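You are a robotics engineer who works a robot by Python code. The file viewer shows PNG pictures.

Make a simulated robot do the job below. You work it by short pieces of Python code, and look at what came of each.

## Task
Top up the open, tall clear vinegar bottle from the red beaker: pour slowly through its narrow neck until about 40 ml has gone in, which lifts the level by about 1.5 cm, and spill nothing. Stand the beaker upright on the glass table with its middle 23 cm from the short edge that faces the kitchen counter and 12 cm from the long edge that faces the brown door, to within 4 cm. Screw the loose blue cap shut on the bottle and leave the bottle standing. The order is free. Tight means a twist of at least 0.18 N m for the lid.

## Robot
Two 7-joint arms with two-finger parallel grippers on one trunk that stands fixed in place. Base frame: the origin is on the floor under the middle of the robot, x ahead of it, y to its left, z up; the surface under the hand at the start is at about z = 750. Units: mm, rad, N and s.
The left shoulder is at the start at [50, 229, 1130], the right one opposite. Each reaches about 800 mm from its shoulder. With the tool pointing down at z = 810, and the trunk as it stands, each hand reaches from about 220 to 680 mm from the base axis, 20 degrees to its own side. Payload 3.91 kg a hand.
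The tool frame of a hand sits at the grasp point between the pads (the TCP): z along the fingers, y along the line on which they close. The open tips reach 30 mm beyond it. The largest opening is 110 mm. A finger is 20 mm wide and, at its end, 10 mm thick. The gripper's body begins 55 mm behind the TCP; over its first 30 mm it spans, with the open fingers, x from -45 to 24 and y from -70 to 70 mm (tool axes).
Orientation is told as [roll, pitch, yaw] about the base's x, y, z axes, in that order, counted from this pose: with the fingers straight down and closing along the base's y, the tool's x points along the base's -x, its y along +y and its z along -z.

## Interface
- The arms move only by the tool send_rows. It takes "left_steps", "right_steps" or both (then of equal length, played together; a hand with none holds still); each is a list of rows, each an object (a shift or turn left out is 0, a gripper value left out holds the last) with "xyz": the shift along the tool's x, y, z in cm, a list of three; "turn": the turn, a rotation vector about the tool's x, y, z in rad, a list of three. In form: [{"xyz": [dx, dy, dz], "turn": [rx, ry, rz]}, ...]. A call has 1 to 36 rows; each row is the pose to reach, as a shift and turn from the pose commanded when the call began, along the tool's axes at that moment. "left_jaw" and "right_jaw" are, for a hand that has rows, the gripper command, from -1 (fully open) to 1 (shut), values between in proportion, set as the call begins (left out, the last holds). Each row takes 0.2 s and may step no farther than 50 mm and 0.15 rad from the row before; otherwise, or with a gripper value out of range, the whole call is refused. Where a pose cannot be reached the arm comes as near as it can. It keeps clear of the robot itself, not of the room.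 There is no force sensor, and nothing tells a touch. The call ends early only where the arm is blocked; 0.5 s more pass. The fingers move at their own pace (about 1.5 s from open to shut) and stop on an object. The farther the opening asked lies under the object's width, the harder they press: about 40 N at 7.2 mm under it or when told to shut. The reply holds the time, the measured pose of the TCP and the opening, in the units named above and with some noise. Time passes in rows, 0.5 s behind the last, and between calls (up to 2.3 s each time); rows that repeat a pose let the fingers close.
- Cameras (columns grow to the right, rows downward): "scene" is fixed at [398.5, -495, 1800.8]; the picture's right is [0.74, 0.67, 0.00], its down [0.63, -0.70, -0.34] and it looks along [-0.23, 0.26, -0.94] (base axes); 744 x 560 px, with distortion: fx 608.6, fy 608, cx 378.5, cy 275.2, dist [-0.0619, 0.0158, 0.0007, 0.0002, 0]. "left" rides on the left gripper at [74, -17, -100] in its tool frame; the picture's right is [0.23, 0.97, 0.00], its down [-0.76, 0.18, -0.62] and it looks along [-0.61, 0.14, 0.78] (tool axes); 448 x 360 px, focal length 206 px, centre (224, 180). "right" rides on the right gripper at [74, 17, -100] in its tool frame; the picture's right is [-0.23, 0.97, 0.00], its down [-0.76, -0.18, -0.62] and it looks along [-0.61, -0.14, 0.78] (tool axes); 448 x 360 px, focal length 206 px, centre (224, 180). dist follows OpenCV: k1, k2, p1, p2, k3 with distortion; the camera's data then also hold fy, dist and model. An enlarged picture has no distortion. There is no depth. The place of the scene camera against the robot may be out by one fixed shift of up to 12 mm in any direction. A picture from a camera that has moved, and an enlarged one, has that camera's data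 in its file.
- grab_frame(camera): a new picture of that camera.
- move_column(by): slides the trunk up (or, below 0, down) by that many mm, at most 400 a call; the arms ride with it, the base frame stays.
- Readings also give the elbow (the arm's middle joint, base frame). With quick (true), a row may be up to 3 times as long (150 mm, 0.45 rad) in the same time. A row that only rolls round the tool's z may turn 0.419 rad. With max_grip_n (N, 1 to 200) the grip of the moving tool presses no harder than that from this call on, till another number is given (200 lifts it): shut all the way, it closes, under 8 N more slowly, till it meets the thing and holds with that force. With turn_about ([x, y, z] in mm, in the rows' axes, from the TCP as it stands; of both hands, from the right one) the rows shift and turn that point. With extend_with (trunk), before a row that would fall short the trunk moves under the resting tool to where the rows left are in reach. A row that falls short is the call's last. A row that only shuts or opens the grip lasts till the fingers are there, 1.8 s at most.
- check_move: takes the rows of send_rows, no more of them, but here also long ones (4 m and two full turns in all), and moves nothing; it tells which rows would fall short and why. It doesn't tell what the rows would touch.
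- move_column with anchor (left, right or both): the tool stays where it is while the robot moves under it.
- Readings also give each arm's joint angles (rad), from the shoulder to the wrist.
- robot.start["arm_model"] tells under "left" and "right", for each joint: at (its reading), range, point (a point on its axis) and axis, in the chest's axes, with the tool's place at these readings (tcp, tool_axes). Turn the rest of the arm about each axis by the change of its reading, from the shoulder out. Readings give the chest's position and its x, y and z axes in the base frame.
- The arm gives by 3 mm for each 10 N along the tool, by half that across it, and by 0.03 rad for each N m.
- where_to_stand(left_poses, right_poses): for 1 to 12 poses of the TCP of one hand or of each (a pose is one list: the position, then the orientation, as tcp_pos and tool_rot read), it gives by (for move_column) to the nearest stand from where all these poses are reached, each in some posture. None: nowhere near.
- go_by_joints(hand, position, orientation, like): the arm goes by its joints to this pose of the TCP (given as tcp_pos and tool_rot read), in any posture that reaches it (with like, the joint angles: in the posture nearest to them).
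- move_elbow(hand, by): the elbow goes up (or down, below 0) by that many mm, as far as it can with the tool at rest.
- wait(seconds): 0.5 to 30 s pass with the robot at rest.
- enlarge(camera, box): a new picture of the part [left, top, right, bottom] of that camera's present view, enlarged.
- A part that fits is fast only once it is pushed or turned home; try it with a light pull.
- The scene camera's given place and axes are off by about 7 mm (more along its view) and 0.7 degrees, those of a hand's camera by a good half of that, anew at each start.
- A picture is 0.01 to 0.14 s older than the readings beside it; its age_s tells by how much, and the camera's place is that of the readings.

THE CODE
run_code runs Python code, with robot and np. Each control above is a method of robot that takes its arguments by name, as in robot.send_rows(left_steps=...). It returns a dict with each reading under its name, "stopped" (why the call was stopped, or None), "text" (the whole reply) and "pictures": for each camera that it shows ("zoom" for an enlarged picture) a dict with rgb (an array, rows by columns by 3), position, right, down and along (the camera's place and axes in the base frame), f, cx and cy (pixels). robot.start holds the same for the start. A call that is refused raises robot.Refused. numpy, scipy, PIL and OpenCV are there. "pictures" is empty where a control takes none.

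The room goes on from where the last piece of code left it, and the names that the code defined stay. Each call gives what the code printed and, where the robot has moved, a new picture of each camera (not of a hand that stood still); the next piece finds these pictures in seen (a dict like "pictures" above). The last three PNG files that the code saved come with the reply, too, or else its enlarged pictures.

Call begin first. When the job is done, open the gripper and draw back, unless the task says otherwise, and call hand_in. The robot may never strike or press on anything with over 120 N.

Request:
begin()

```text
The code runs in /workdir/runs/start0.
time: 0.0
left_tcp_pos: [350.3, -42.5, 1238.3]
left_tool_rot: [-0.001, 0.0, 0.0]
left_opening: 110.0
left_joint angles: [2.11, 0.047, -1.232, 1.342, -1.079, 2.0, -1.642]
left_elbow: [310.5, 223.1, 1296.0]
right_tcp_pos: [305.8, -338.6, 1229.0]
right_tool_rot: [-0.002, -0.001, 0.0]
right_opening: 110.2
right_joint angles: [0.04, 2.178, 0.557, 1.845, -0.785, 1.871, -2.576]
right_elbow: [56.5, -477.9, 1315.7]
trunk travel left (down, up): [-350.0, 153.0]
chest position: [-0.5, 0.3, 1130.7]
chest axes: [[1.0, 0.0, 0.0], [0.0, 1.0, 0.0], [0.0, 0.0, 1.0]]
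at 0 s; pictures: scene, right, left
```

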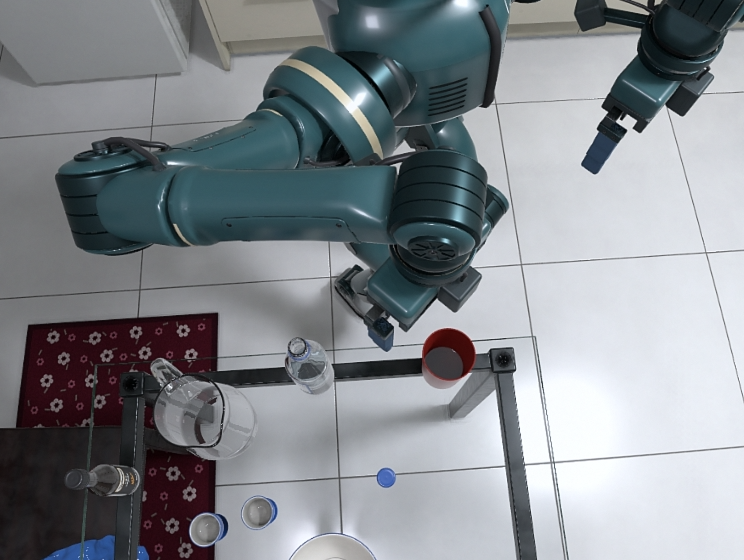

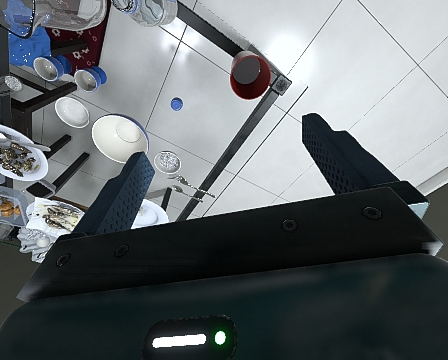

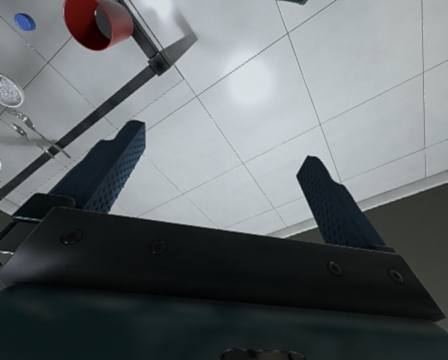

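```python
import json
s=robot.start
for k,v in s.items():
    if k=='pictures':
        for c,p in v.items():
            print(c,{a:(b if a!='rgb' else b.shape) for a,b in p.items()})
    else: print(k,':',v)
print([m for m in dir(robot) if not m.startswith('_')])
z=robot.enlarge(camera='scene',box=[260,300,560,525])
print(z['text'])
print({a:(b if a!='rgb' else b.shape) for a,b in z['pictures']['zoom'].items()})
```

```text
stopped : None
text : time: 0.0
left_tcp_pos: [350.3, -42.5, 1238.3]
left_tool_rot: [-0.001, 0.0, 0.0]
left_opening: 110.0
left_joint angles: [2.11, 0.047, -1.232, 1.342, -1.079, 2.0, -1.642]
left_elbow: [310.5, 223.1, 1296.0]
right_tcp_pos: [305.8, -338.6, 1229.0]
right_tool_rot: [-0.002, -0.001, 0.0]
right_opening: 110.2
right_joint angles: [0.04, 2.178, 0.557, 1.845, -0.785, 1.871, -2.576]
right_elbow: [56.5, -477.9, 1315.7]
trunk travel left (down, up): [-350.0, 153.0]
chest position: [-0.5, 0.3, 1130.7]
chest axes: [[1.0, 0.0, 0.0], [0.0, 1.0, 0.0], [0.0, 0.0, 1.0]]
time : 0.0
left_tcp_pos : [350.3, -42.5, 1238.3]
left_tool_rot : [-0.001, 0.0, 0.0]
left_opening : 110.0
left_joint angles : [2.11, 0.047, -1.232, 1.342, -1.079, 2.0, -1.642]
left_elbow : [310.5, 223.1, 1296.0]
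right_tcp_pos : [305.8, -338.6, 1229.0]
right_tool_rot : [-0.002, -0.001, 0.0]
right_opening : 110.2
right_joint angles : [0.04, 2.178, 0.557, 1.845, -0.785, 1.871, -2.576]
right_elbow : [56.5, -477.9, 1315.7]
trunk travel left (down, up) : [-350.0, 153.0]
chest position : [-0.5, 0.3, 1130.7]
chest axes : [[1.0, 0.0, 0.0], [0.0, 1.0, 0.0], [0.0, 0.0, 1.0]]
scene {'position': array([ 398.5, -495. , 1800.8]), 'right': array([0.7434, 0.6688, 0.    ]), 'down': array([ 0.6282, -0.6983, -0.3432]), 'along': array([-0.2295,  0.2551, -0.9393]), 'f': 608.6, 'cx': 378.5, 'cy': 275.2, 'fy': 608.0, 'dist': array([-0.0619,  0.0158,  0.0007,  0.0002,  0.    ]), 'model': 'radial', 'age_s': 0.098, 'rgb': (560, 744, 3)}
right {'position': array([ 233.7, -322. , 1329.5]), 'right': array([0.2281, 0.9736, 0.0019]), 'down': array([ 0.7614, -0.1796,  0.623 ]), 'along': array([ 0.6068, -0.1407, -0.7822]), 'f': 205.9, 'cx': 224.0, 'cy': 180.0, 'age_s': 0.094, 'rgb': (360, 448, 3)}
left {'position': array([ 276.4,  -59. , 1338.9]), 'right': array([-0.2276,  0.9738, -0.    ]), 'down': array([0.7619, 0.1781, 0.6228]), 'along': array([ 0.6064,  0.1417, -0.7824]), 'f': 205.9, 'cx': 224.0, 'cy': 180.0, 'age_s': 0.09, 'rgb': (360, 448, 3)}
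arm_model : {'left': {'at': [2.11063, 0.04782, -1.2322, 1.34198, -1.07792, 2.00015, -1.64288], 'range': [[-1.15192, 2.96706], [-0.40143, 2.56563], [-2.56563, 2.56563], [0.03491, 2.51327], [-2.86234, 2.86234], [-2.00713, 2.00713], [-3.00197, 3.00197]], 'point': [[50.0, 164.6, 0.0], [50.0, 229.0, 0.0], [129.7, 233.4, 47.8], [313.0, 225.0, 165.3], [336.6, 143.1, 213.9], [349.9, -41.9, 298.9], [349.9, -41.9, 243.9]], 'axis': [[0.0, -1.0, 0.0], [-0.5141, 0.0, 0.8578], [-0.8568, -0.0478, -0.5135], [0.4985, -0.3318, -0.8009], [-0.0656, 0.9068, -0.4165], [0.9974, 0.0722, 0.0], [0.0, 0.0002, 1.0]], 'slides': [False, False, False, False, False, False, False], 'tcp': [349.9, -41.9, 108.9], 'tool_axes': [[-1.0, -0.0002, 0.0], [-0.0002, 1.0, -0.0002], [0.0, -0.0002, -1.0]]}, 'right': {'at': [0.03997, 2.17817, 0.55659, 1.84411, -0.7854, 1.87117, -2.57611], 'range': [[-1.15192, 2.96706], [-0.40143, 2.56563], [-2.56563, 2.56563], [0.03491, 2.51327], [-2.86234, 2.86234], [-2.00713, 2.00713], [-3.00197, 3.00197]], 'point': [[50.0, -164.6, 0.0], [50.0, -229.0, 0.0], [47.9, -305.4, 53.0], [59.6, -477.5, 186.1], [141.0, -442.5, 228.1], [305.5, -338.1, 288.5], [305.5, -338.1, 233.5]], 'axis': [[0.0, -1.0, 0.0], [-0.9992, 0.0, -0.0399], [-0.0228, -0.8211, 0.5703], [-0.5557, 0.4846, 0.6755], [0.8063, 0.512, 0.296], [-0.5361, 0.8442, 0.0], [0.0001, 0.0001, -1.0]], 'slides': [False, False, False, False, False, False, False], 'tcp': [305.5, -338.1, 98.5], 'tool_axes': [[-1.0, -0.0003, -0.0001], [-0.0003, 1.0, 0.0001], [0.0001, 0.0001, -1.0]]}}
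['Refused', 'start']
2.45 times; it has an f, cx and cy of its own
{'position': array([ 398.5, -495. , 1800.8]), 'right': array([0.7434, 0.6688, 0.    ]), 'down': array([ 0.6282, -0.6983, -0.3432]), 'along': array([-0.2295,  0.2551, -0.9393]), 'f': 1489.2, 'cx': 293.3, 'cy': -58.6, 'age_s': 0.098, 'rgb': (564, 744, 3)}
at 0 s; pictures: 002_zoom.png
```

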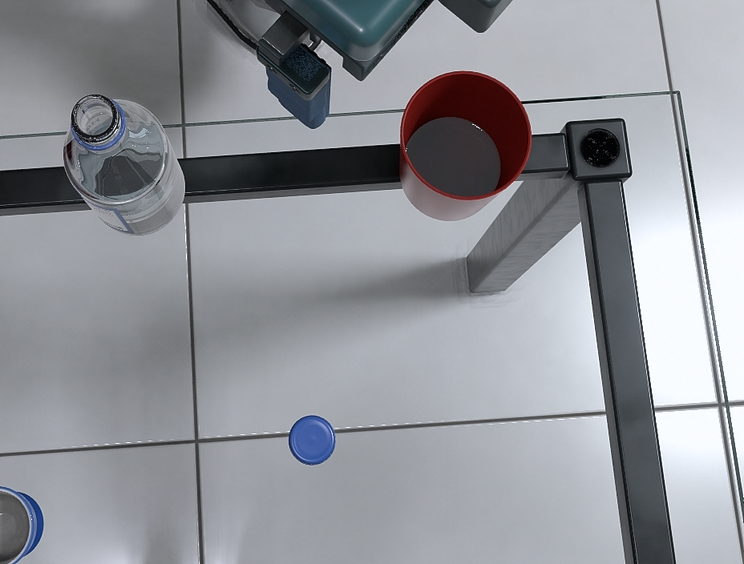

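```python
import cv2
from PIL import Image
from scipy.spatial.transform import Rotation as Rot
np.set_printoptions(precision=3,suppress=True,linewidth=160)
def ray(p,u,v):
    f=p['f']; fy=p.get('fy',f)
    if 'dist' in p and p['dist'] is not None:
        K=np.array([[f,0,p['cx']],[0,fy,p['cy']],[0,0,1]])
        x,y=cv2.undistortPoints(np.array([[[u,v]]],float),K,np.array(p['dist']))[0,0]
    else:
        x=(u-p['cx'])/f; y=(v-p['cy'])/fy
    d=np.array(p['right'])*x+np.array(p['down'])*y+np.array(p['along'])
    return np.array(p['position'],float),d/np.linalg.norm(d)
def onz(p,u,v,z):
    o,d=ray(p,u,v); return o+d*(z-o[2])/d[2]
def proj(p,X):
    X=np.atleast_2d(np.array(X,float))-p['position']
    c=np.stack([X@p['right'],X@p['down'],X@p['along']],1)
    f=p['f']; fy=p.get('fy',f)
    x=c[:,0]/c[:,2]; y=c[:,1]/c[:,2]
    if 'dist' in p and p['dist'] is not None:
        k1,k2,p1,p2,k3=p['dist']; r2=x*x+y*y; a=1+k1*r2+k2*r2*r2+k3*r2**3
        x,y=x*a+2*p1*x*y+p2*(r2+2*x*x), y*a+p1*(r2+2*y*y)+2*p2*x*y
    return np.stack([f*x+p['cx'],fy*y+p['cy']],1).squeeze()
def tri(obs):
    A=np.zeros((3,3));b=np.zeros(3);L=[]
    for p,u,v in obs:
        o,d=ray(p,u,v); M=np.eye(3)-np.outer(d,d); A+=M;b+=M@o;L.append((M,o))
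    X=np.linalg.solve(A,b)
    return X,[round(float(np.linalg.norm(M@(X-o))),1) for M,o in L]
S0=robot.start['pictures']['scene'];R0=robot.start['pictures']['right'];L0=robot.start['pictures']['left']
Z1=z['pictures']['zoom']
print('cap',tri([(Z1,312,439),(R0,177,104),(L0,25,21)]))
print('corner',onz(Z1,679,91,750), onz(S0,95,365,750), onz(S0,565,558,750), onz(S0,82,540,750))
print('beaker rim',tri([(Z1,466,135),(R0,250,76)]))
print('puck',tri([(Z1,600,147),(R0,282,85),(L0,160,65)]))
for n,c,b in [('a','right',[100,0,324,180]),('b','left',[0,0,224,180])]:
    zz=robot.enlarge(camera=c,box=b); globals()['Z'+n]=zz['pictures']['zoom']
zz=robot.enlarge(camera='scene',box=[0,300,340,560]);Zc=zz['pictures']['zoom']
```

```text
cap (array([ 383.292, -472.507,  785.574]), [8.5, 9.0, 3.4])
corner [ 426.714 -108.501  750.   ] [-117.87  -670.526  750.   ] [ 684.215 -367.922  750.   ] [  90.159 -870.432  750.   ]
beaker rim (array([ 336.891, -284.478,  905.231]), [10.9, 10.9])
puck (array([ 406.817, -193.846,  758.445]), [11.8, 12.4, 1.5])
at 0 s; pictures: 003_zoom.png, 004_zoom.png, 005_zoom.png
```

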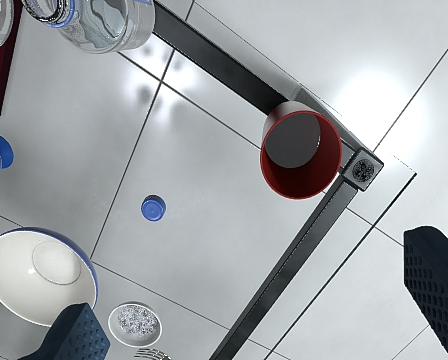

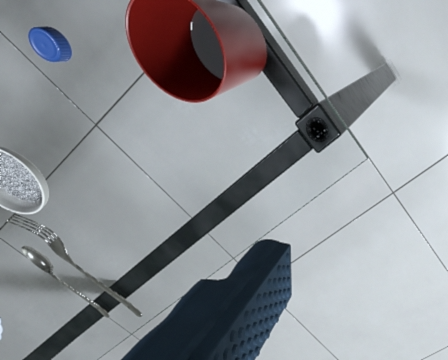

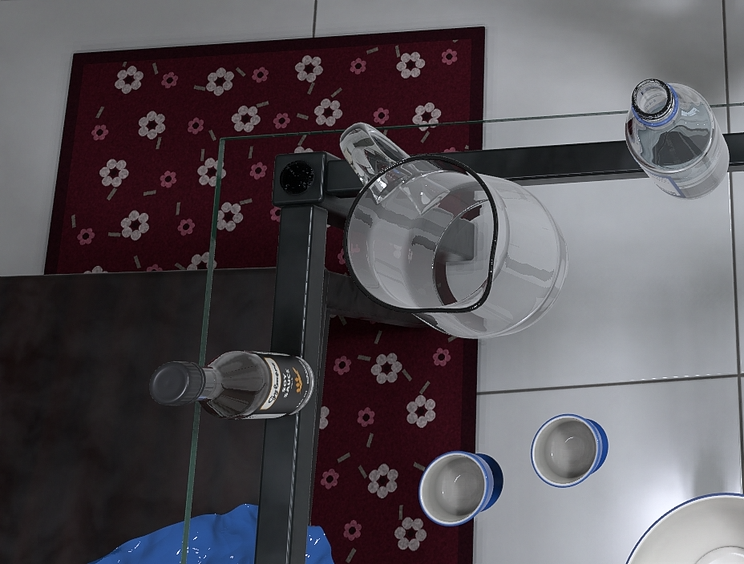

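```python
R00=np.diag([-1.,1,-1])
def rpy2R(r): return Rot.from_euler('xyz',r).as_matrix()@R00
def R2rpy(R): return Rot.from_matrix(R@R00.T).as_euler('xyz')
last=dict(robot.start)
CMD={h:(np.array(last[h+'_tcp_pos'],float),rpy2R(last[h+'_tool_rot'])) for h in('left','right')}
def upd(r):
    for k,v in r.items():
        if k not in('pictures','text'): last[k]=v
    return r
def meas(h): return np.array(last[h+'_tcp_pos'],float),rpy2R(last[h+'_tool_rot'])
def resync(h): CMD[h]=meas(h)
def interp(a,b,ds=25,dr=0.1,nmin=1):
    pa,Ra=a;pb,Rb=b
    rv=Rot.from_matrix(Ra.T@Rb).as_rotvec()
    n=int(max(nmin,np.ceil(np.linalg.norm(pb-pa)/ds),np.ceil(np.linalg.norm(rv)/dr)))
    return [(pa+(pb-pa)*t,Ra@Rot.from_rotvec(rv*t).as_matrix()) for t in np.arange(1,n+1)/n]
def torows(h,poses,base=None):
    p0,R0_=base or CMD[h]
    return [{'xyz':[float(x) for x in R0_.T@(p-p0)/10],'turn':[float(x) for x in Rot.from_matrix(R0_.T@R).as_rotvec()]} for p,R in poses]
def status(h):
    p,R=meas(h);pc,Rc=CMD[h]
    print(h,'t',last['time'],'pos',p,'rpy',np.array(last[h+'_tool_rot']),'open',last[h+'_opening'],'err',p-pc,'rerr',Rot.from_matrix(R@Rc.T).as_rotvec(),'q',last[h+'_joint angles'],'elb',last[h+'_elbow'])
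def play(h,poses,jaw=None,verbose=True,**kw):
    r=None
    for i in range(0,len(poses),36):
        ch=poses[i:i+36]
        a={h+'_steps':torows(h,ch)}
        if jaw is not None: a[h+'_jaw']=jaw
        r=upd(robot.send_rows(**a,**kw))
        CMD[h]=ch[-1]
        p,R=meas(h)
        if r['stopped'] or np.linalg.norm(p-ch[-1][0])>8:
            print('STOP',r['stopped'],r['text']); resync(h); raise RuntimeError('stopped')
    if verbose: status(h)
    return r
def go(h,p=None,R=None,ds=25,dr=0.1,jaw=None,nmin=1,**kw):
    p=CMD[h][0] if p is None else np.array(p,float)
    R=CMD[h][1] if R is None else (np.array(R) if np.ndim(R)==2 else rpy2R(R))
    return play(h,interp(CMD[h],(p,R),ds,dr,nmin),jaw=jaw,**kw)
def check(h,poses,base=None):
    r=robot.check_move(**{h+'_steps':torows(h,poses,base)}); return r['text']
def grab(c): 
    r=upd(robot.grab_frame(camera=c)); return r['pictures'][c]
def zoom(c,box):
    r=upd(robot.enlarge(camera=c,box=[int(b) for b in box])); return r['pictures']['zoom']
def save(im,name,k=1):
    im=im['rgb'] if isinstance(im,dict) else im
    I=Image.fromarray(np.array(im).astype(np.uint8))
    if k!=1: I=I.resize((int(I.width*k),int(I.height*k)),Image.LANCZOS)
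    I.save(name)
tgt=(np.array([400,80,1280.]),rpy2R([0,-1.05,0.7]))
print(check('left',interp(CMD['left'],tgt,40,0.12)))
```

```text
every row is in reach
at 0 s; pictures: scene
```

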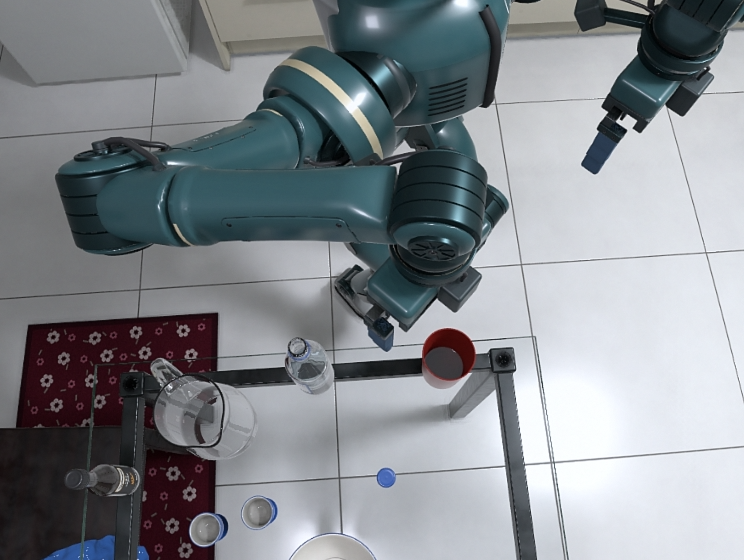

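```python
go('left',[430,80,1280],[0,-1.05,0.7],ds=30,dr=0.12)
a=grab('left'); save(a['rgb'][::-1,::-1],'a.png',2)
go('left',[450,30,1280],[0,-1.05,-0.5],ds=30,dr=0.12)
b=grab('left'); save(b['rgb'][::-1,::-1],'b.png',2)
```

```text
left t 2.7 pos [ 429.5   79.  1281.9] rpy [ 0.006 -1.049  0.692] open 110.0 err [-0.5 -1.   1.9] rerr [ 0.002  0.003 -0.003] q [2.648, 0.15, -1.909, 1.689, -1.499, 1.834, -1.253] elb [201.9, 255.7, 1403.9]
left t 5.2 pos [ 450.1   31.2 1281.7] rpy [ 0.009 -1.052 -0.505] open 110.0 err [0.1 1.2 1.7] rerr [ 0.003 -0.004  0.003] q [2.431, 0.627, -1.681, 1.96, -1.637, 1.026, -2.094] elb [225.6, 398.1, 1327.7]
at 5 s; pictures: scene, left, a.png, b.png
```

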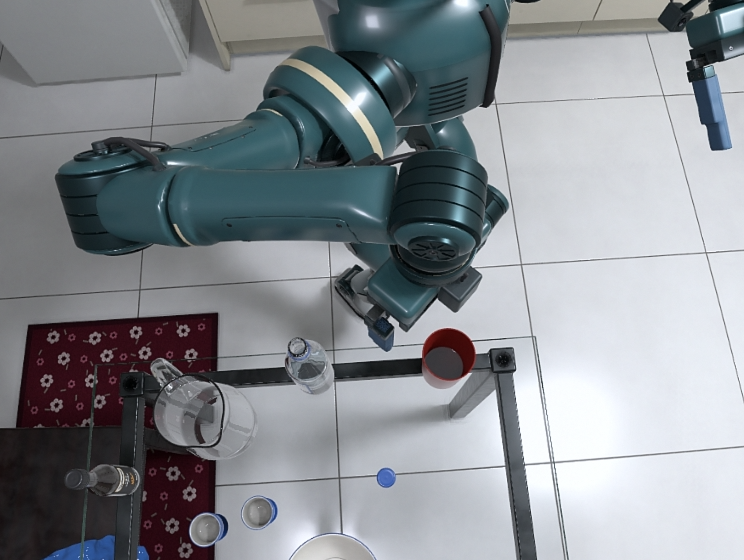

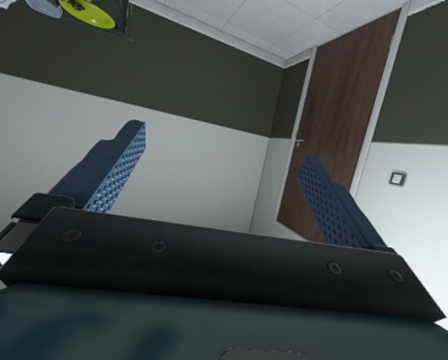

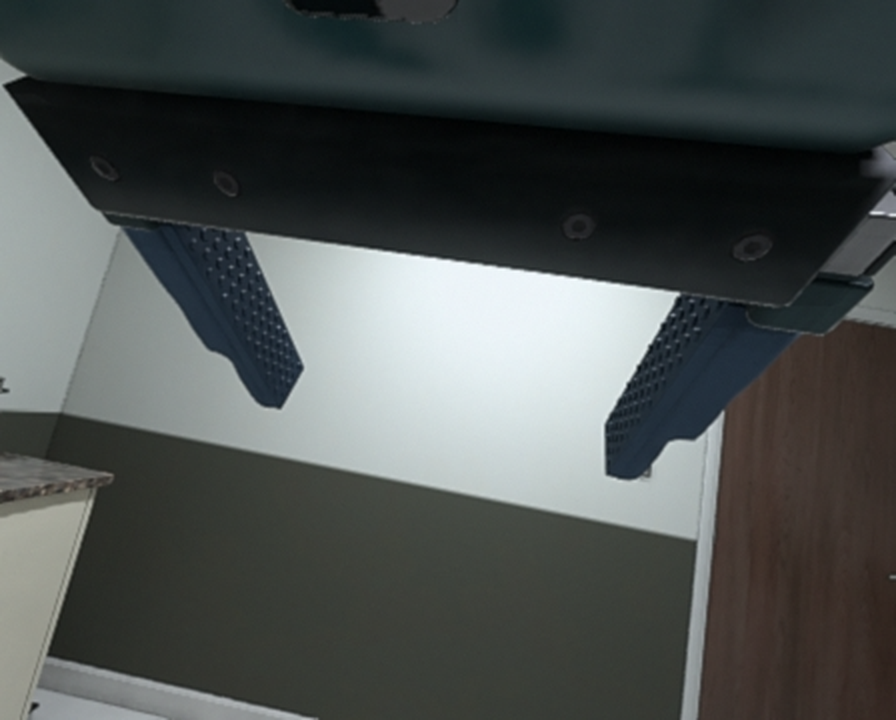

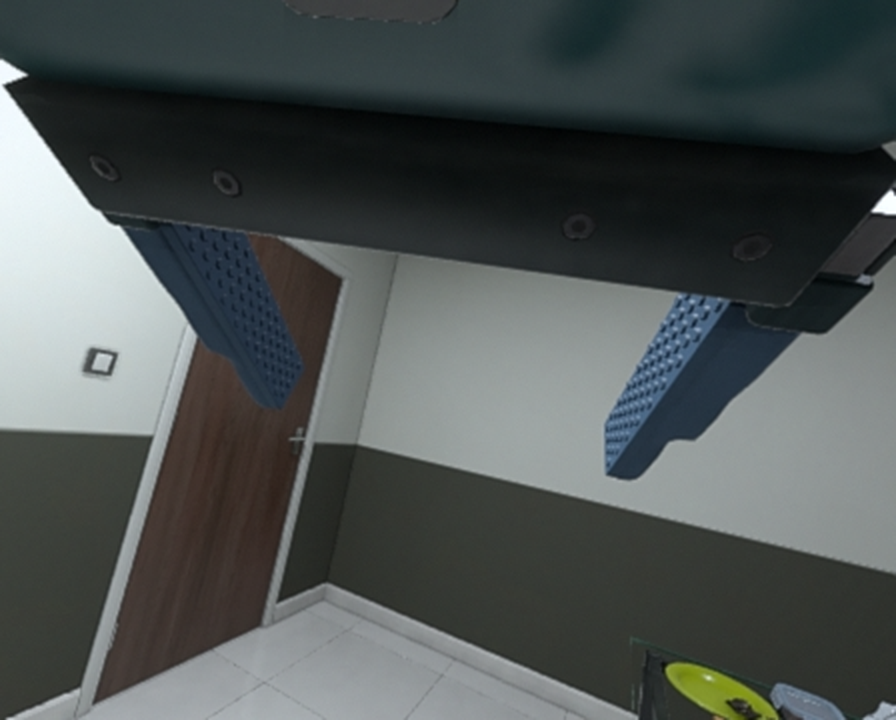

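```python
def fk_info(): pass
V={}
for name,(p,r) in {'r1':([250,-400,1200],[0,0.2,-0.5])}.items():
    print(check('right',interp(CMD['right'],(np.array(p,float),rpy2R(r)),30,0.12)))
    go('right',p,r,ds=30,dr=0.12)
    V[name]=grab('right'); save(V[name],name+'.png',2)
```

```text
every row is in reach
right t 6.7 pos [ 248.4 -400.8 1198.8] rpy [ 0.005  0.204 -0.503] open 110.2 err [-1.6 -0.8 -1.2] rerr [ 0.006  0.001 -0.004] q [0.394, 2.248, -0.014, 1.874, -0.682, 1.902, -2.37] elb [-4.6, -471.8, 1312.4]
at 7 s; pictures: scene, right, r1.png
```

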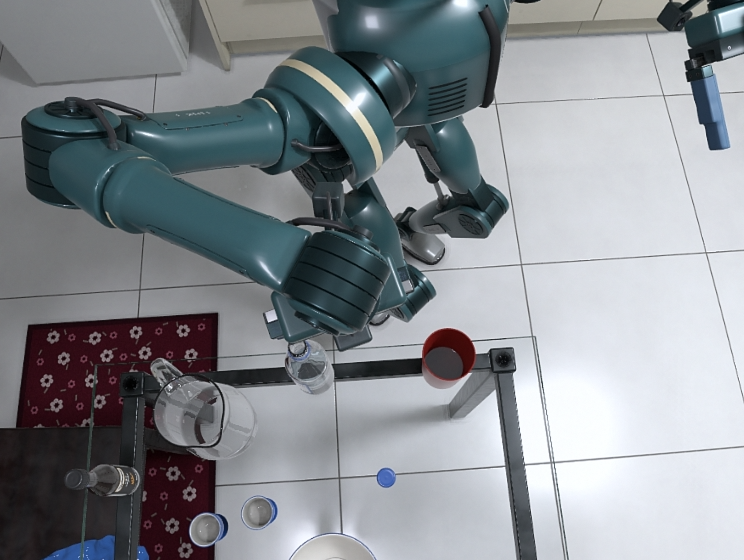

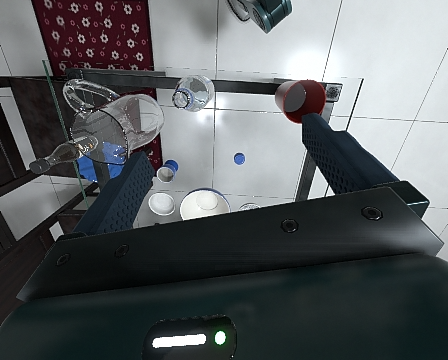

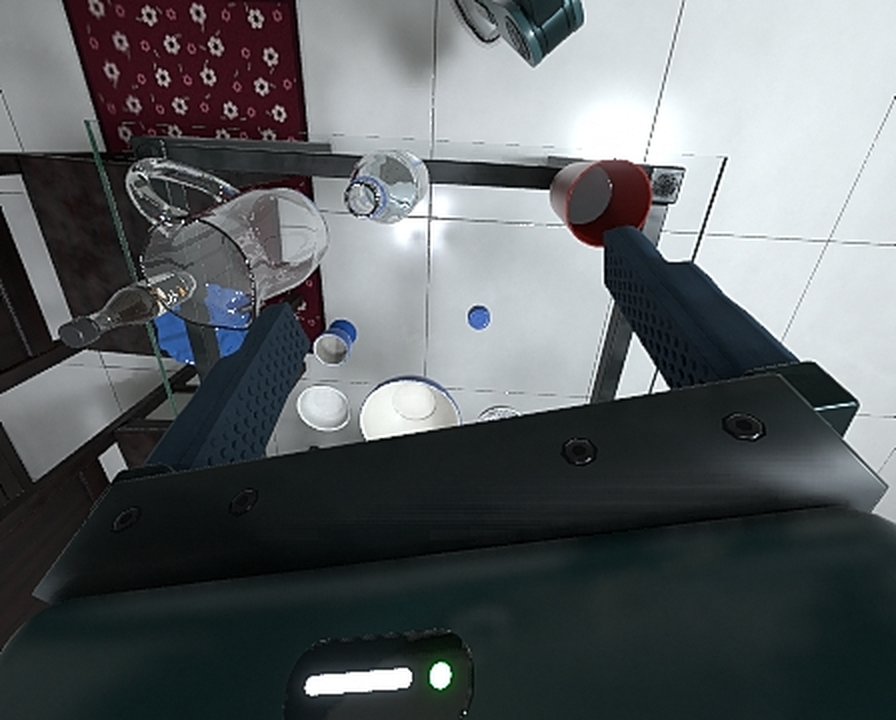

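```python
P=[];
for i in range(6):
    r=robot.grab_frame(camera='right'); p=r['pictures']['right']
    print(list(r.keys()) if i==0 else '',p['position'],p['along'],p['f'],r.get('right_tcp_pos'),r.get('right_tool_rot'),r.get('time'))
V['r1b']=zoom('right',[155,60,230,120])
V['r1k']=zoom('right',[270,60,370,140])
V['r1c']=zoom('right',[202,130,277,190])
for k in['r1b','r1k','r1c']: print({a:b for a,b in V[k].items() if a!='rgb'})
```

```text
['stopped', 'text', 'taken', 'pictures'] [ 211.5 -360.2 1312.7] [ 0.315 -0.333 -0.889] 205.9 None None None
 [ 211.5 -360.2 1312.7] [ 0.315 -0.333 -0.889] 205.9 None None None
 [ 211.5 -360.2 1312.7] [ 0.315 -0.333 -0.889] 205.9 None None None
 [ 211.5 -360.2 1312.7] [ 0.315 -0.333 -0.889] 205.9 None None None
 [ 211.5 -360.2 1312.7] [ 0.315 -0.333 -0.889] 205.9 None None None
 [ 211.5 -360.2 1312.7] [ 0.315 -0.333 -0.889] 205.9 None None None
{'position': array([ 211.5, -360.2, 1312.7]), 'right': array([ 0.664,  0.746, -0.044]), 'down': array([ 0.678, -0.577,  0.456]), 'along': array([ 0.315, -0.333, -0.889]), 'f': 1229.6, 'cx': 412.2, 'cy': 717.6, 'age_s': 0.093}
{'position': array([ 211.5, -360.2, 1312.7]), 'right': array([ 0.664,  0.746, -0.044]), 'down': array([ 0.678, -0.577,  0.456]), 'along': array([ 0.315, -0.333, -0.889]), 'f': 922.2, 'cx': -206.1, 'cy': 538.4, 'age_s': 0.093}
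{'position': array([ 211.5, -360.2, 1312.7]), 'right': array([ 0.664,  0.746, -0.044]), 'down': array([ 0.678, -0.577,  0.456]), 'along': array([ 0.315, -0.333, -0.889]), 'f': 1229.6, 'cx': 131.4, 'cy': 299.5, 'age_s': 0.093}
at 7 s; pictures: 023_zoom.png, 024_zoom.png, 025_zoom.png
```

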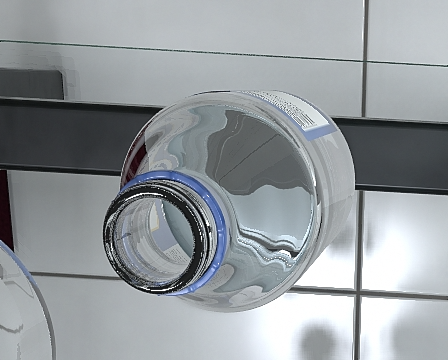

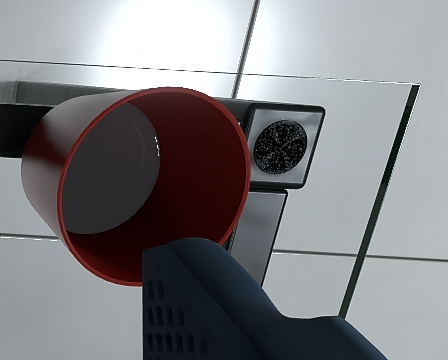

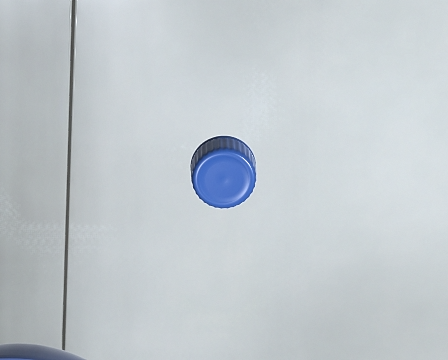

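```python
print('mouth',tri([(Z1,95,118),(V['r1b'],155,238)]))
print('cap',tri([(Za,153,209),(V['r1c'],223,179)]))
print('puck',tri([(Za,364,170),(V['r1k'],280,147)]))
def zoomat(c,X,half_px=None,size_mm=None,base=None):
    p=base or grab(c)
    u,v=proj(p,X)
    H,W=p['rgb'].shape[:2]
    d=(np.array(X)-p['position'])@p['along']
    if d<=0 or not(0<=u<W and 0<=v<H): return None
    hw=half_px or max(W/12,size_mm/2*p['f']/d*W/H); hh=hw*H/W
    hw=min(hw,W/2);hh=min(hh,H/2)
    u=np.clip(u,hw,W-hw);v=np.clip(v,hh,H-hh)
    return zoom(c,[round(u-hw),round(v-hh),round(u+hw),round(v+hh)])
def montage(ims,name,cols=3):
    ims=[(i['rgb'] if isinstance(i,dict) else i) for i in ims if i is not None]
    h=max(i.shape[0] for i in ims);w=max(i.shape[1] for i in ims)
    rows=(len(ims)+cols-1)//cols
    M=np.zeros((rows*h,min(cols,len(ims))*w,3),np.uint8)
    for k,i in enumerate(ims): M[k//cols*h:k//cols*h+i.shape[0],k%cols*w:k%cols*w+i.shape[1]]=i
    save(M,name)
for n,(p,r) in {'r2':([330,-330,1130],[0,0.15,-1.3]),'r3':([400,-450,1130],[0,0.1,-2.6]),'r4':([230,-480,1150],[0,0.1,0.5])}.items():
    print(n,check('right',interp(CMD['right'],(np.array(p,float),rpy2R(r)),30,0.12)))
```

```text
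mouth (array([ 191.479, -430.847, 1019.644]), [5.0, 5.0])
cap (array([ 389.736, -492.098,  754.151]), [0.5, 0.5])
puck (array([ 411.45 , -200.183,  730.987]), [1.3, 1.3])
r2 every row is in reach
r3 every row is in reach
r4 right hand would fall short: row 7, 8, 9 (row 7: joint 6, 7 at its end (1 is at the shoulder); short by 14.0 mm and 0.122 rad; another posture of the arm reaches the last pose; with extend_with the robot looks for a place from which the rows are in reach)
at 7 s; pictures: scene
```

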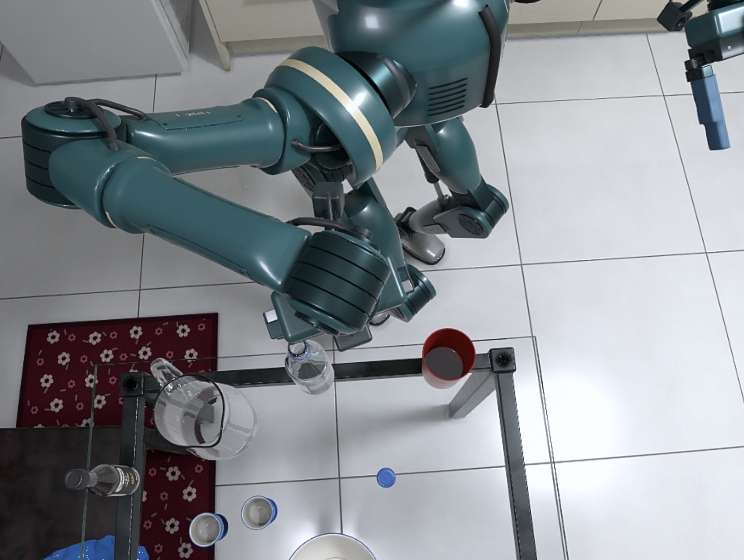

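```python
OBJ={'mouth':(np.array([185,-435,1000.]),70),'cap':(np.array([390,-490,760.]),70),'puck':(np.array([411,-200,740.]),110),'beak':(np.array([330,-275,860.]),150)}
VW={}
def survey(h,name,objs=None):
    b=grab(h); d={'full':b,'tcp':meas(h)}
    for k in (objs or OBJ):
        d[k]=zoomat(h,OBJ[k][0],size_mm=OBJ[k][1],base=b)
    VW[name]=d; return d
d=survey('right','r1')
go('right',[300,-330,1140],[0,0.2,-1.2],ds=30,dr=0.12); d2=survey('right','r2')
go('right',[400,-400,1140],[0,0.1,-2.5],ds=30,dr=0.12); d3=survey('right','r3')
for n in['r1','r2','r3']:
    montage([VW[n][k] for k in['full','mouth','cap','puck','beak']],n+'.png'); print(n,[k for k in VW[n] if VW[n][k] is not None])
```

```text
right t 8.3 pos [ 299.8 -331.2 1138.7] rpy [-0.008  0.203 -1.205] open 110.2 err [-0.2 -1.2 -1.3] rerr [-0.     0.008 -0.003] q [0.195, 2.313, 0.035, 2.03, -0.6, 1.485, -1.6] elb [28.6, -456.8, 1341.0]
right t 10.9 pos [ 400.5 -399.5 1139. ] rpy [-0.006  0.099 -2.504] open 110.2 err [ 0.5  0.5 -1. ] rerr [ 0.004  0.004 -0.003] q [-0.091, 2.321, 0.131, 1.71, -0.78, 1.396, -0.454] elb [88.5, -453.1, 1339.0]
r1 ['full', 'tcp', 'mouth', 'cap', 'puck', 'beak']
r2 ['full', 'tcp', 'mouth', 'cap', 'puck', 'beak']
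r3 ['full', 'tcp', 'mouth', 'cap', 'puck', 'beak']
at 11 s; pictures: scene, right, r1.png, r2.png, r3.png
```

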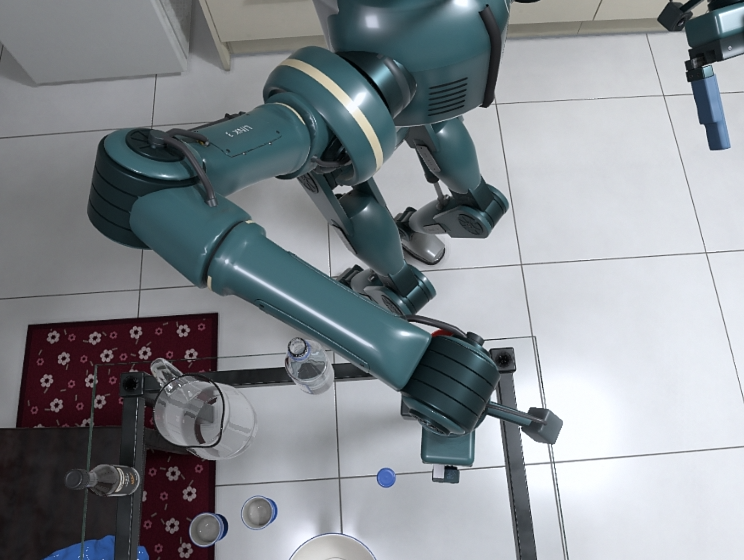

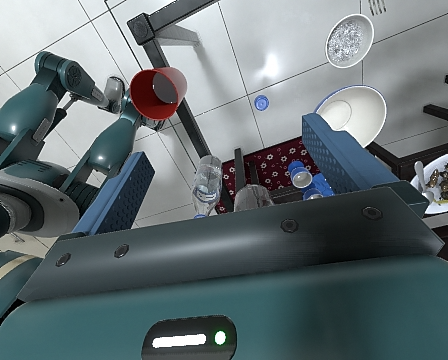

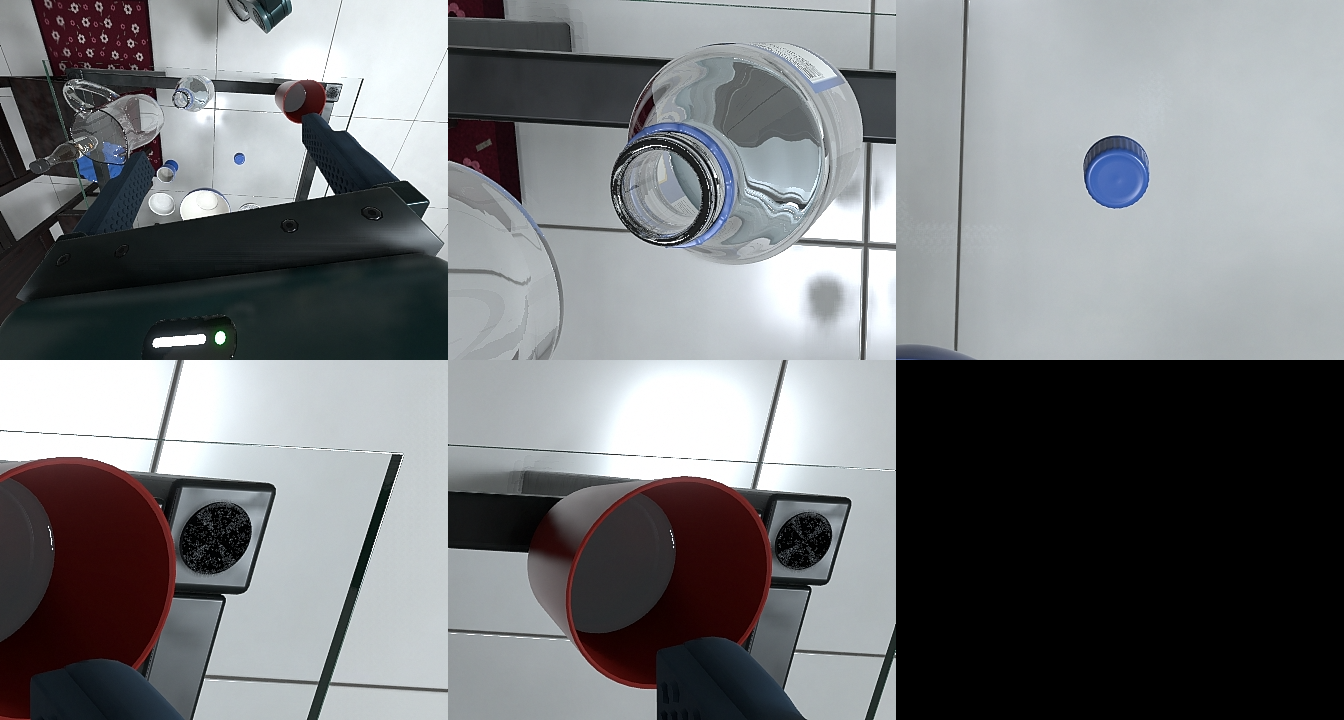

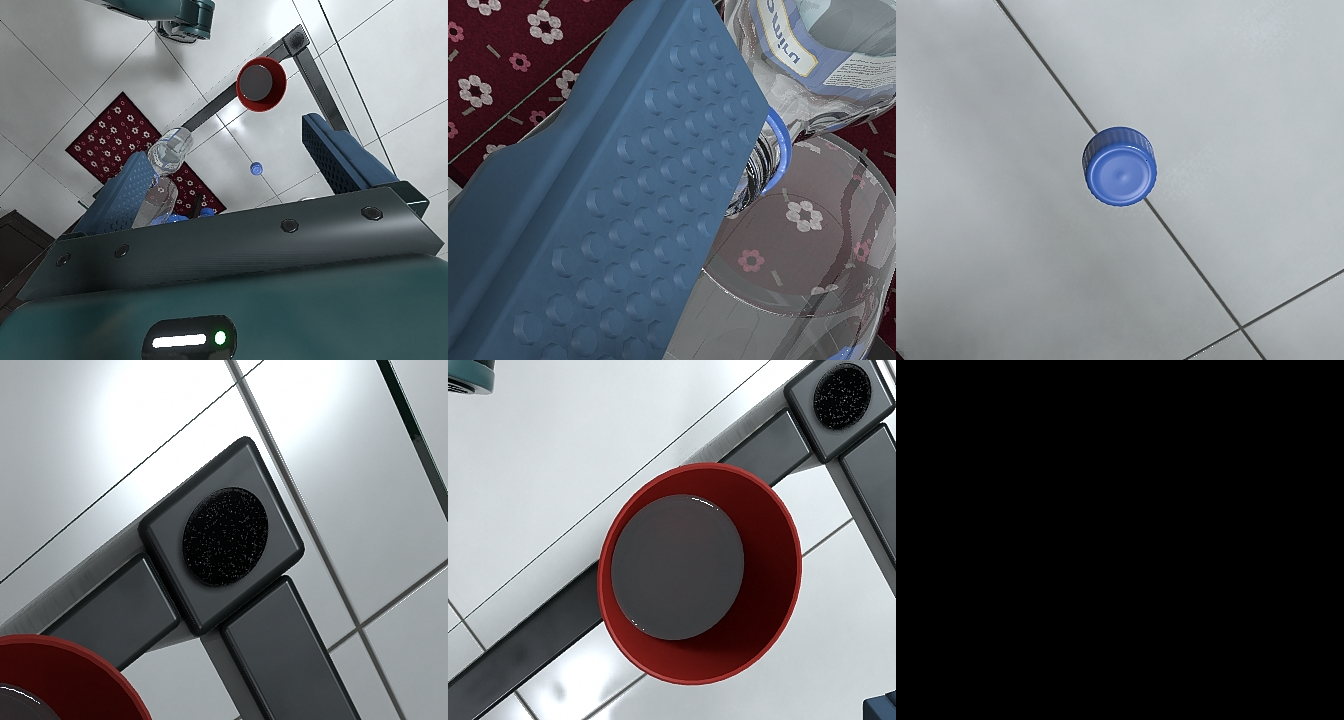

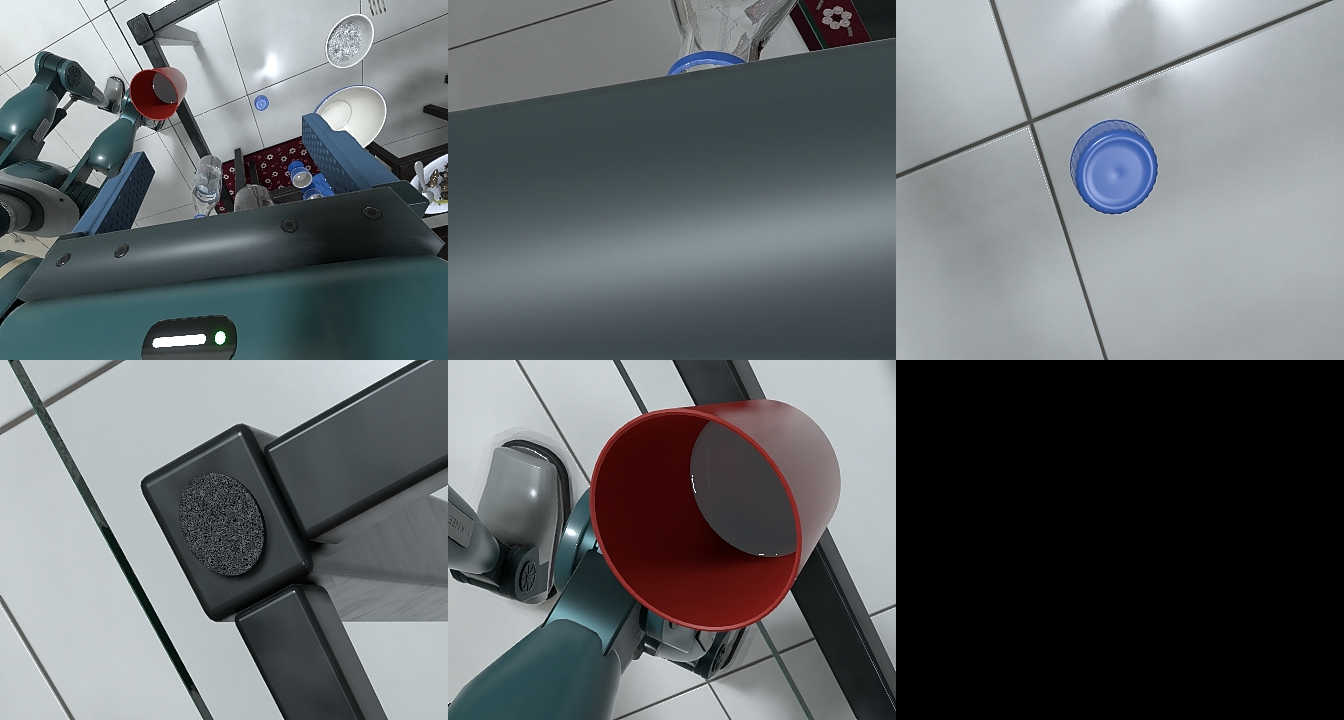

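```python
CAMT={}
for h,pp in(('right',R0),('left',L0)):
    p,R=np.array(robot.start[h+'_tcp_pos']),rpy2R(robot.start[h+'_tool_rot'])
    CAMT[h]=(R.T@(pp['position']-p),R.T@np.stack([pp['right'],pp['down'],pp['along']],1))
    print(h,CAMT[h])
def lookpose(h,X,dist,rpy,uv=(224,100)):
    R=rpy2R(rpy) if np.ndim(rpy)==1 else rpy
    t,C=CAMT[h]; d=C@np.array([(uv[0]-224)/205.9,(uv[1]-180)/205.9,1]); d/=np.linalg.norm(d)
    return np.array(X)-R@(t+d*dist),R
AM=robot.start['arm_model']
def fk(h,q,chest=None):
    m=AM[h]; chest=np.array(last['chest position']) if chest is None else np.array(chest)
    R=np.eye(3);t=np.zeros(3);pts=[];axs=[]
    for i in range(7):
        a=np.array(m['axis'][i]);a=a/np.linalg.norm(a);p=np.array(m['point'][i])
        pts.append(R@p+t+chest);axs.append(R@a)
        Ri=Rot.from_rotvec(a*(q[i]-m['at'][i])).as_matrix()
        t=R@(p-Ri@p)+t;R=R@Ri
    return R@np.array(m['tcp'])+t+chest,R@np.array(m['tool_axes']).T,np.array(pts),np.array(axs)
for h in('left','right'):
    p,R,_,_=fk(h,last[h+'_joint angles']); print(p,meas(h)[0],Rot.from_matrix(R@meas(h)[1].T).as_rotvec())
for yaw,pit in[(-2.5,0.0),(-1.6,0.0),(-0.3,0.0)]:
    ps=lookpose('right',OBJ['mouth'][0],230,[0,pit,yaw],(224,130)); print(ps[0],check('right',interp(CMD['right'],ps,30,0.12)))
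```

```text
right (array([  71.999,   16.399, -100.605]), array([[-0.228, -0.762, -0.606],
       [ 0.974, -0.181, -0.139],
       [-0.004, -0.622,  0.783]]))
left (array([  73.9  ,  -16.601, -100.583]), array([[ 0.228, -0.762, -0.606],
       [ 0.974,  0.177,  0.142],
       [-0.001, -0.623,  0.782]]))
[ 449.824   29.602 1280.674] [ 449.4   31.1 1280.6] [-0.002 -0.     0.002]
[ 400.974 -400.771 1138.032] [ 400.5 -399.5 1139. ] [-0.001  0.001  0.001]
[ 205.625 -425.689 1108.185] every row is in reach
[ 190.527 -413.056 1108.185] every row is in reach
[ 165.335 -423.804 1108.185] every row is in reach
at 11 s; pictures: scene
```

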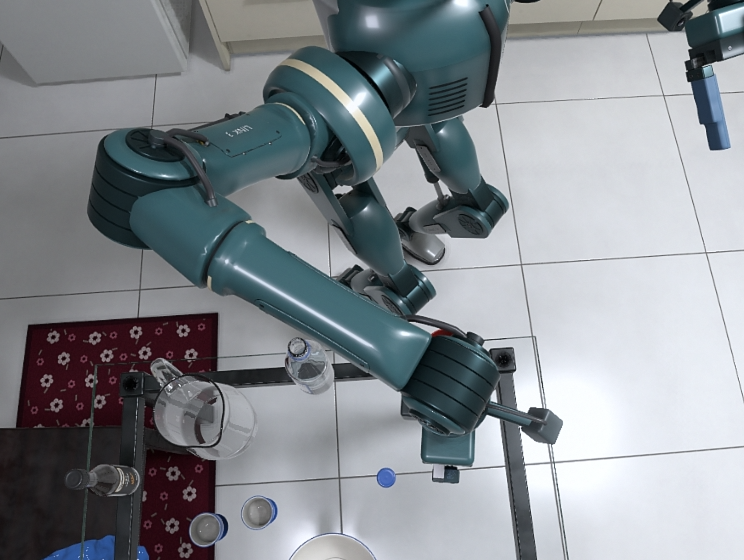

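```python
for n,(yaw,pit) in {'r4':(-2.6,0.0),'r5':(-1.5,0.0),'r6':(-0.4,0.0)}.items():
    ps=lookpose('right',OBJ['mouth'][0],250,[0,pit,yaw],(224,135))
    go('right',*ps,ds=30,dr=0.12); survey('right',n)
    montage([VW[n][k] for k in['full','mouth','cap','puck','beak']],n+'.png'); print(n,[k for k in VW[n] if VW[n][k] is not None])
for n in VW:
    p,R=VW[n]['tcp'];pp=VW[n]['full']
    print(n,R.T@(pp['position']-p),Rot.from_matrix(R.T@np.stack([pp['right'],pp['down'],pp['along']],1)@CAMT['right'][1].T).as_rotvec()*1000)
```

```text
right t 12.8 pos [ 217.6 -422.6 1122.6] rpy [-0.005  0.007 -2.6  ] open 110.2 err [-1.774  0.977 -1.262] rerr [ 0.008 -0.003  0.   ] q [0.766, 2.327, -0.464, 2.19, -0.887, 1.593, -0.367] elb [-80.1, -463.5, 1293.2]
r4 ['full', 'tcp', 'mouth']
right t 15.4 pos [ 191.1 -399.2 1125.4] rpy [ 0.001  0.002 -1.499] open 110.2 err [ 0.689 -0.016  1.538] rerr [ 0.002 -0.001  0.001] q [0.981, 2.222, -0.459, 2.293, -0.89, 1.759, -1.304] elb [-87.8, -481.7, 1246.2]
r5 ['full', 'tcp', 'mouth', 'cap']
right t 17.8 pos [ 154.4 -414.8 1124.5] rpy [ 0.006  0.002 -0.401] open 110.2 err [-1.135 -0.868  0.638] rerr [ 0.006 -0.    -0.001] q [1.171, 2.302, -0.599, 2.316, -0.897, 1.836, -2.501] elb [-125.8, -467.3, 1225.9]
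r6 ['full', 'tcp', 'mouth', 'cap', 'puck', 'beak']
r1 [  73.9     18.288 -100.933] [ 6.875 -1.588 -1.602]
r2 [  74.005   17.849 -101.405] [ 3.    -1.217 -1.908]
r3 [  74.655   18.773 -101.231] [ 3.328 -1.501 -2.904]
r4 [  74.068   19.356 -100.782] [ 3.697  0.207 -0.614]
r5 [  73.613   17.913 -100.635] [ 4.043  1.276 -0.093]
r6 [  73.622   19.553 -101.437] [4.748 0.582 0.326]
at 18 s; pictures: scene, right, r4.png, r5.png, r6.png
```

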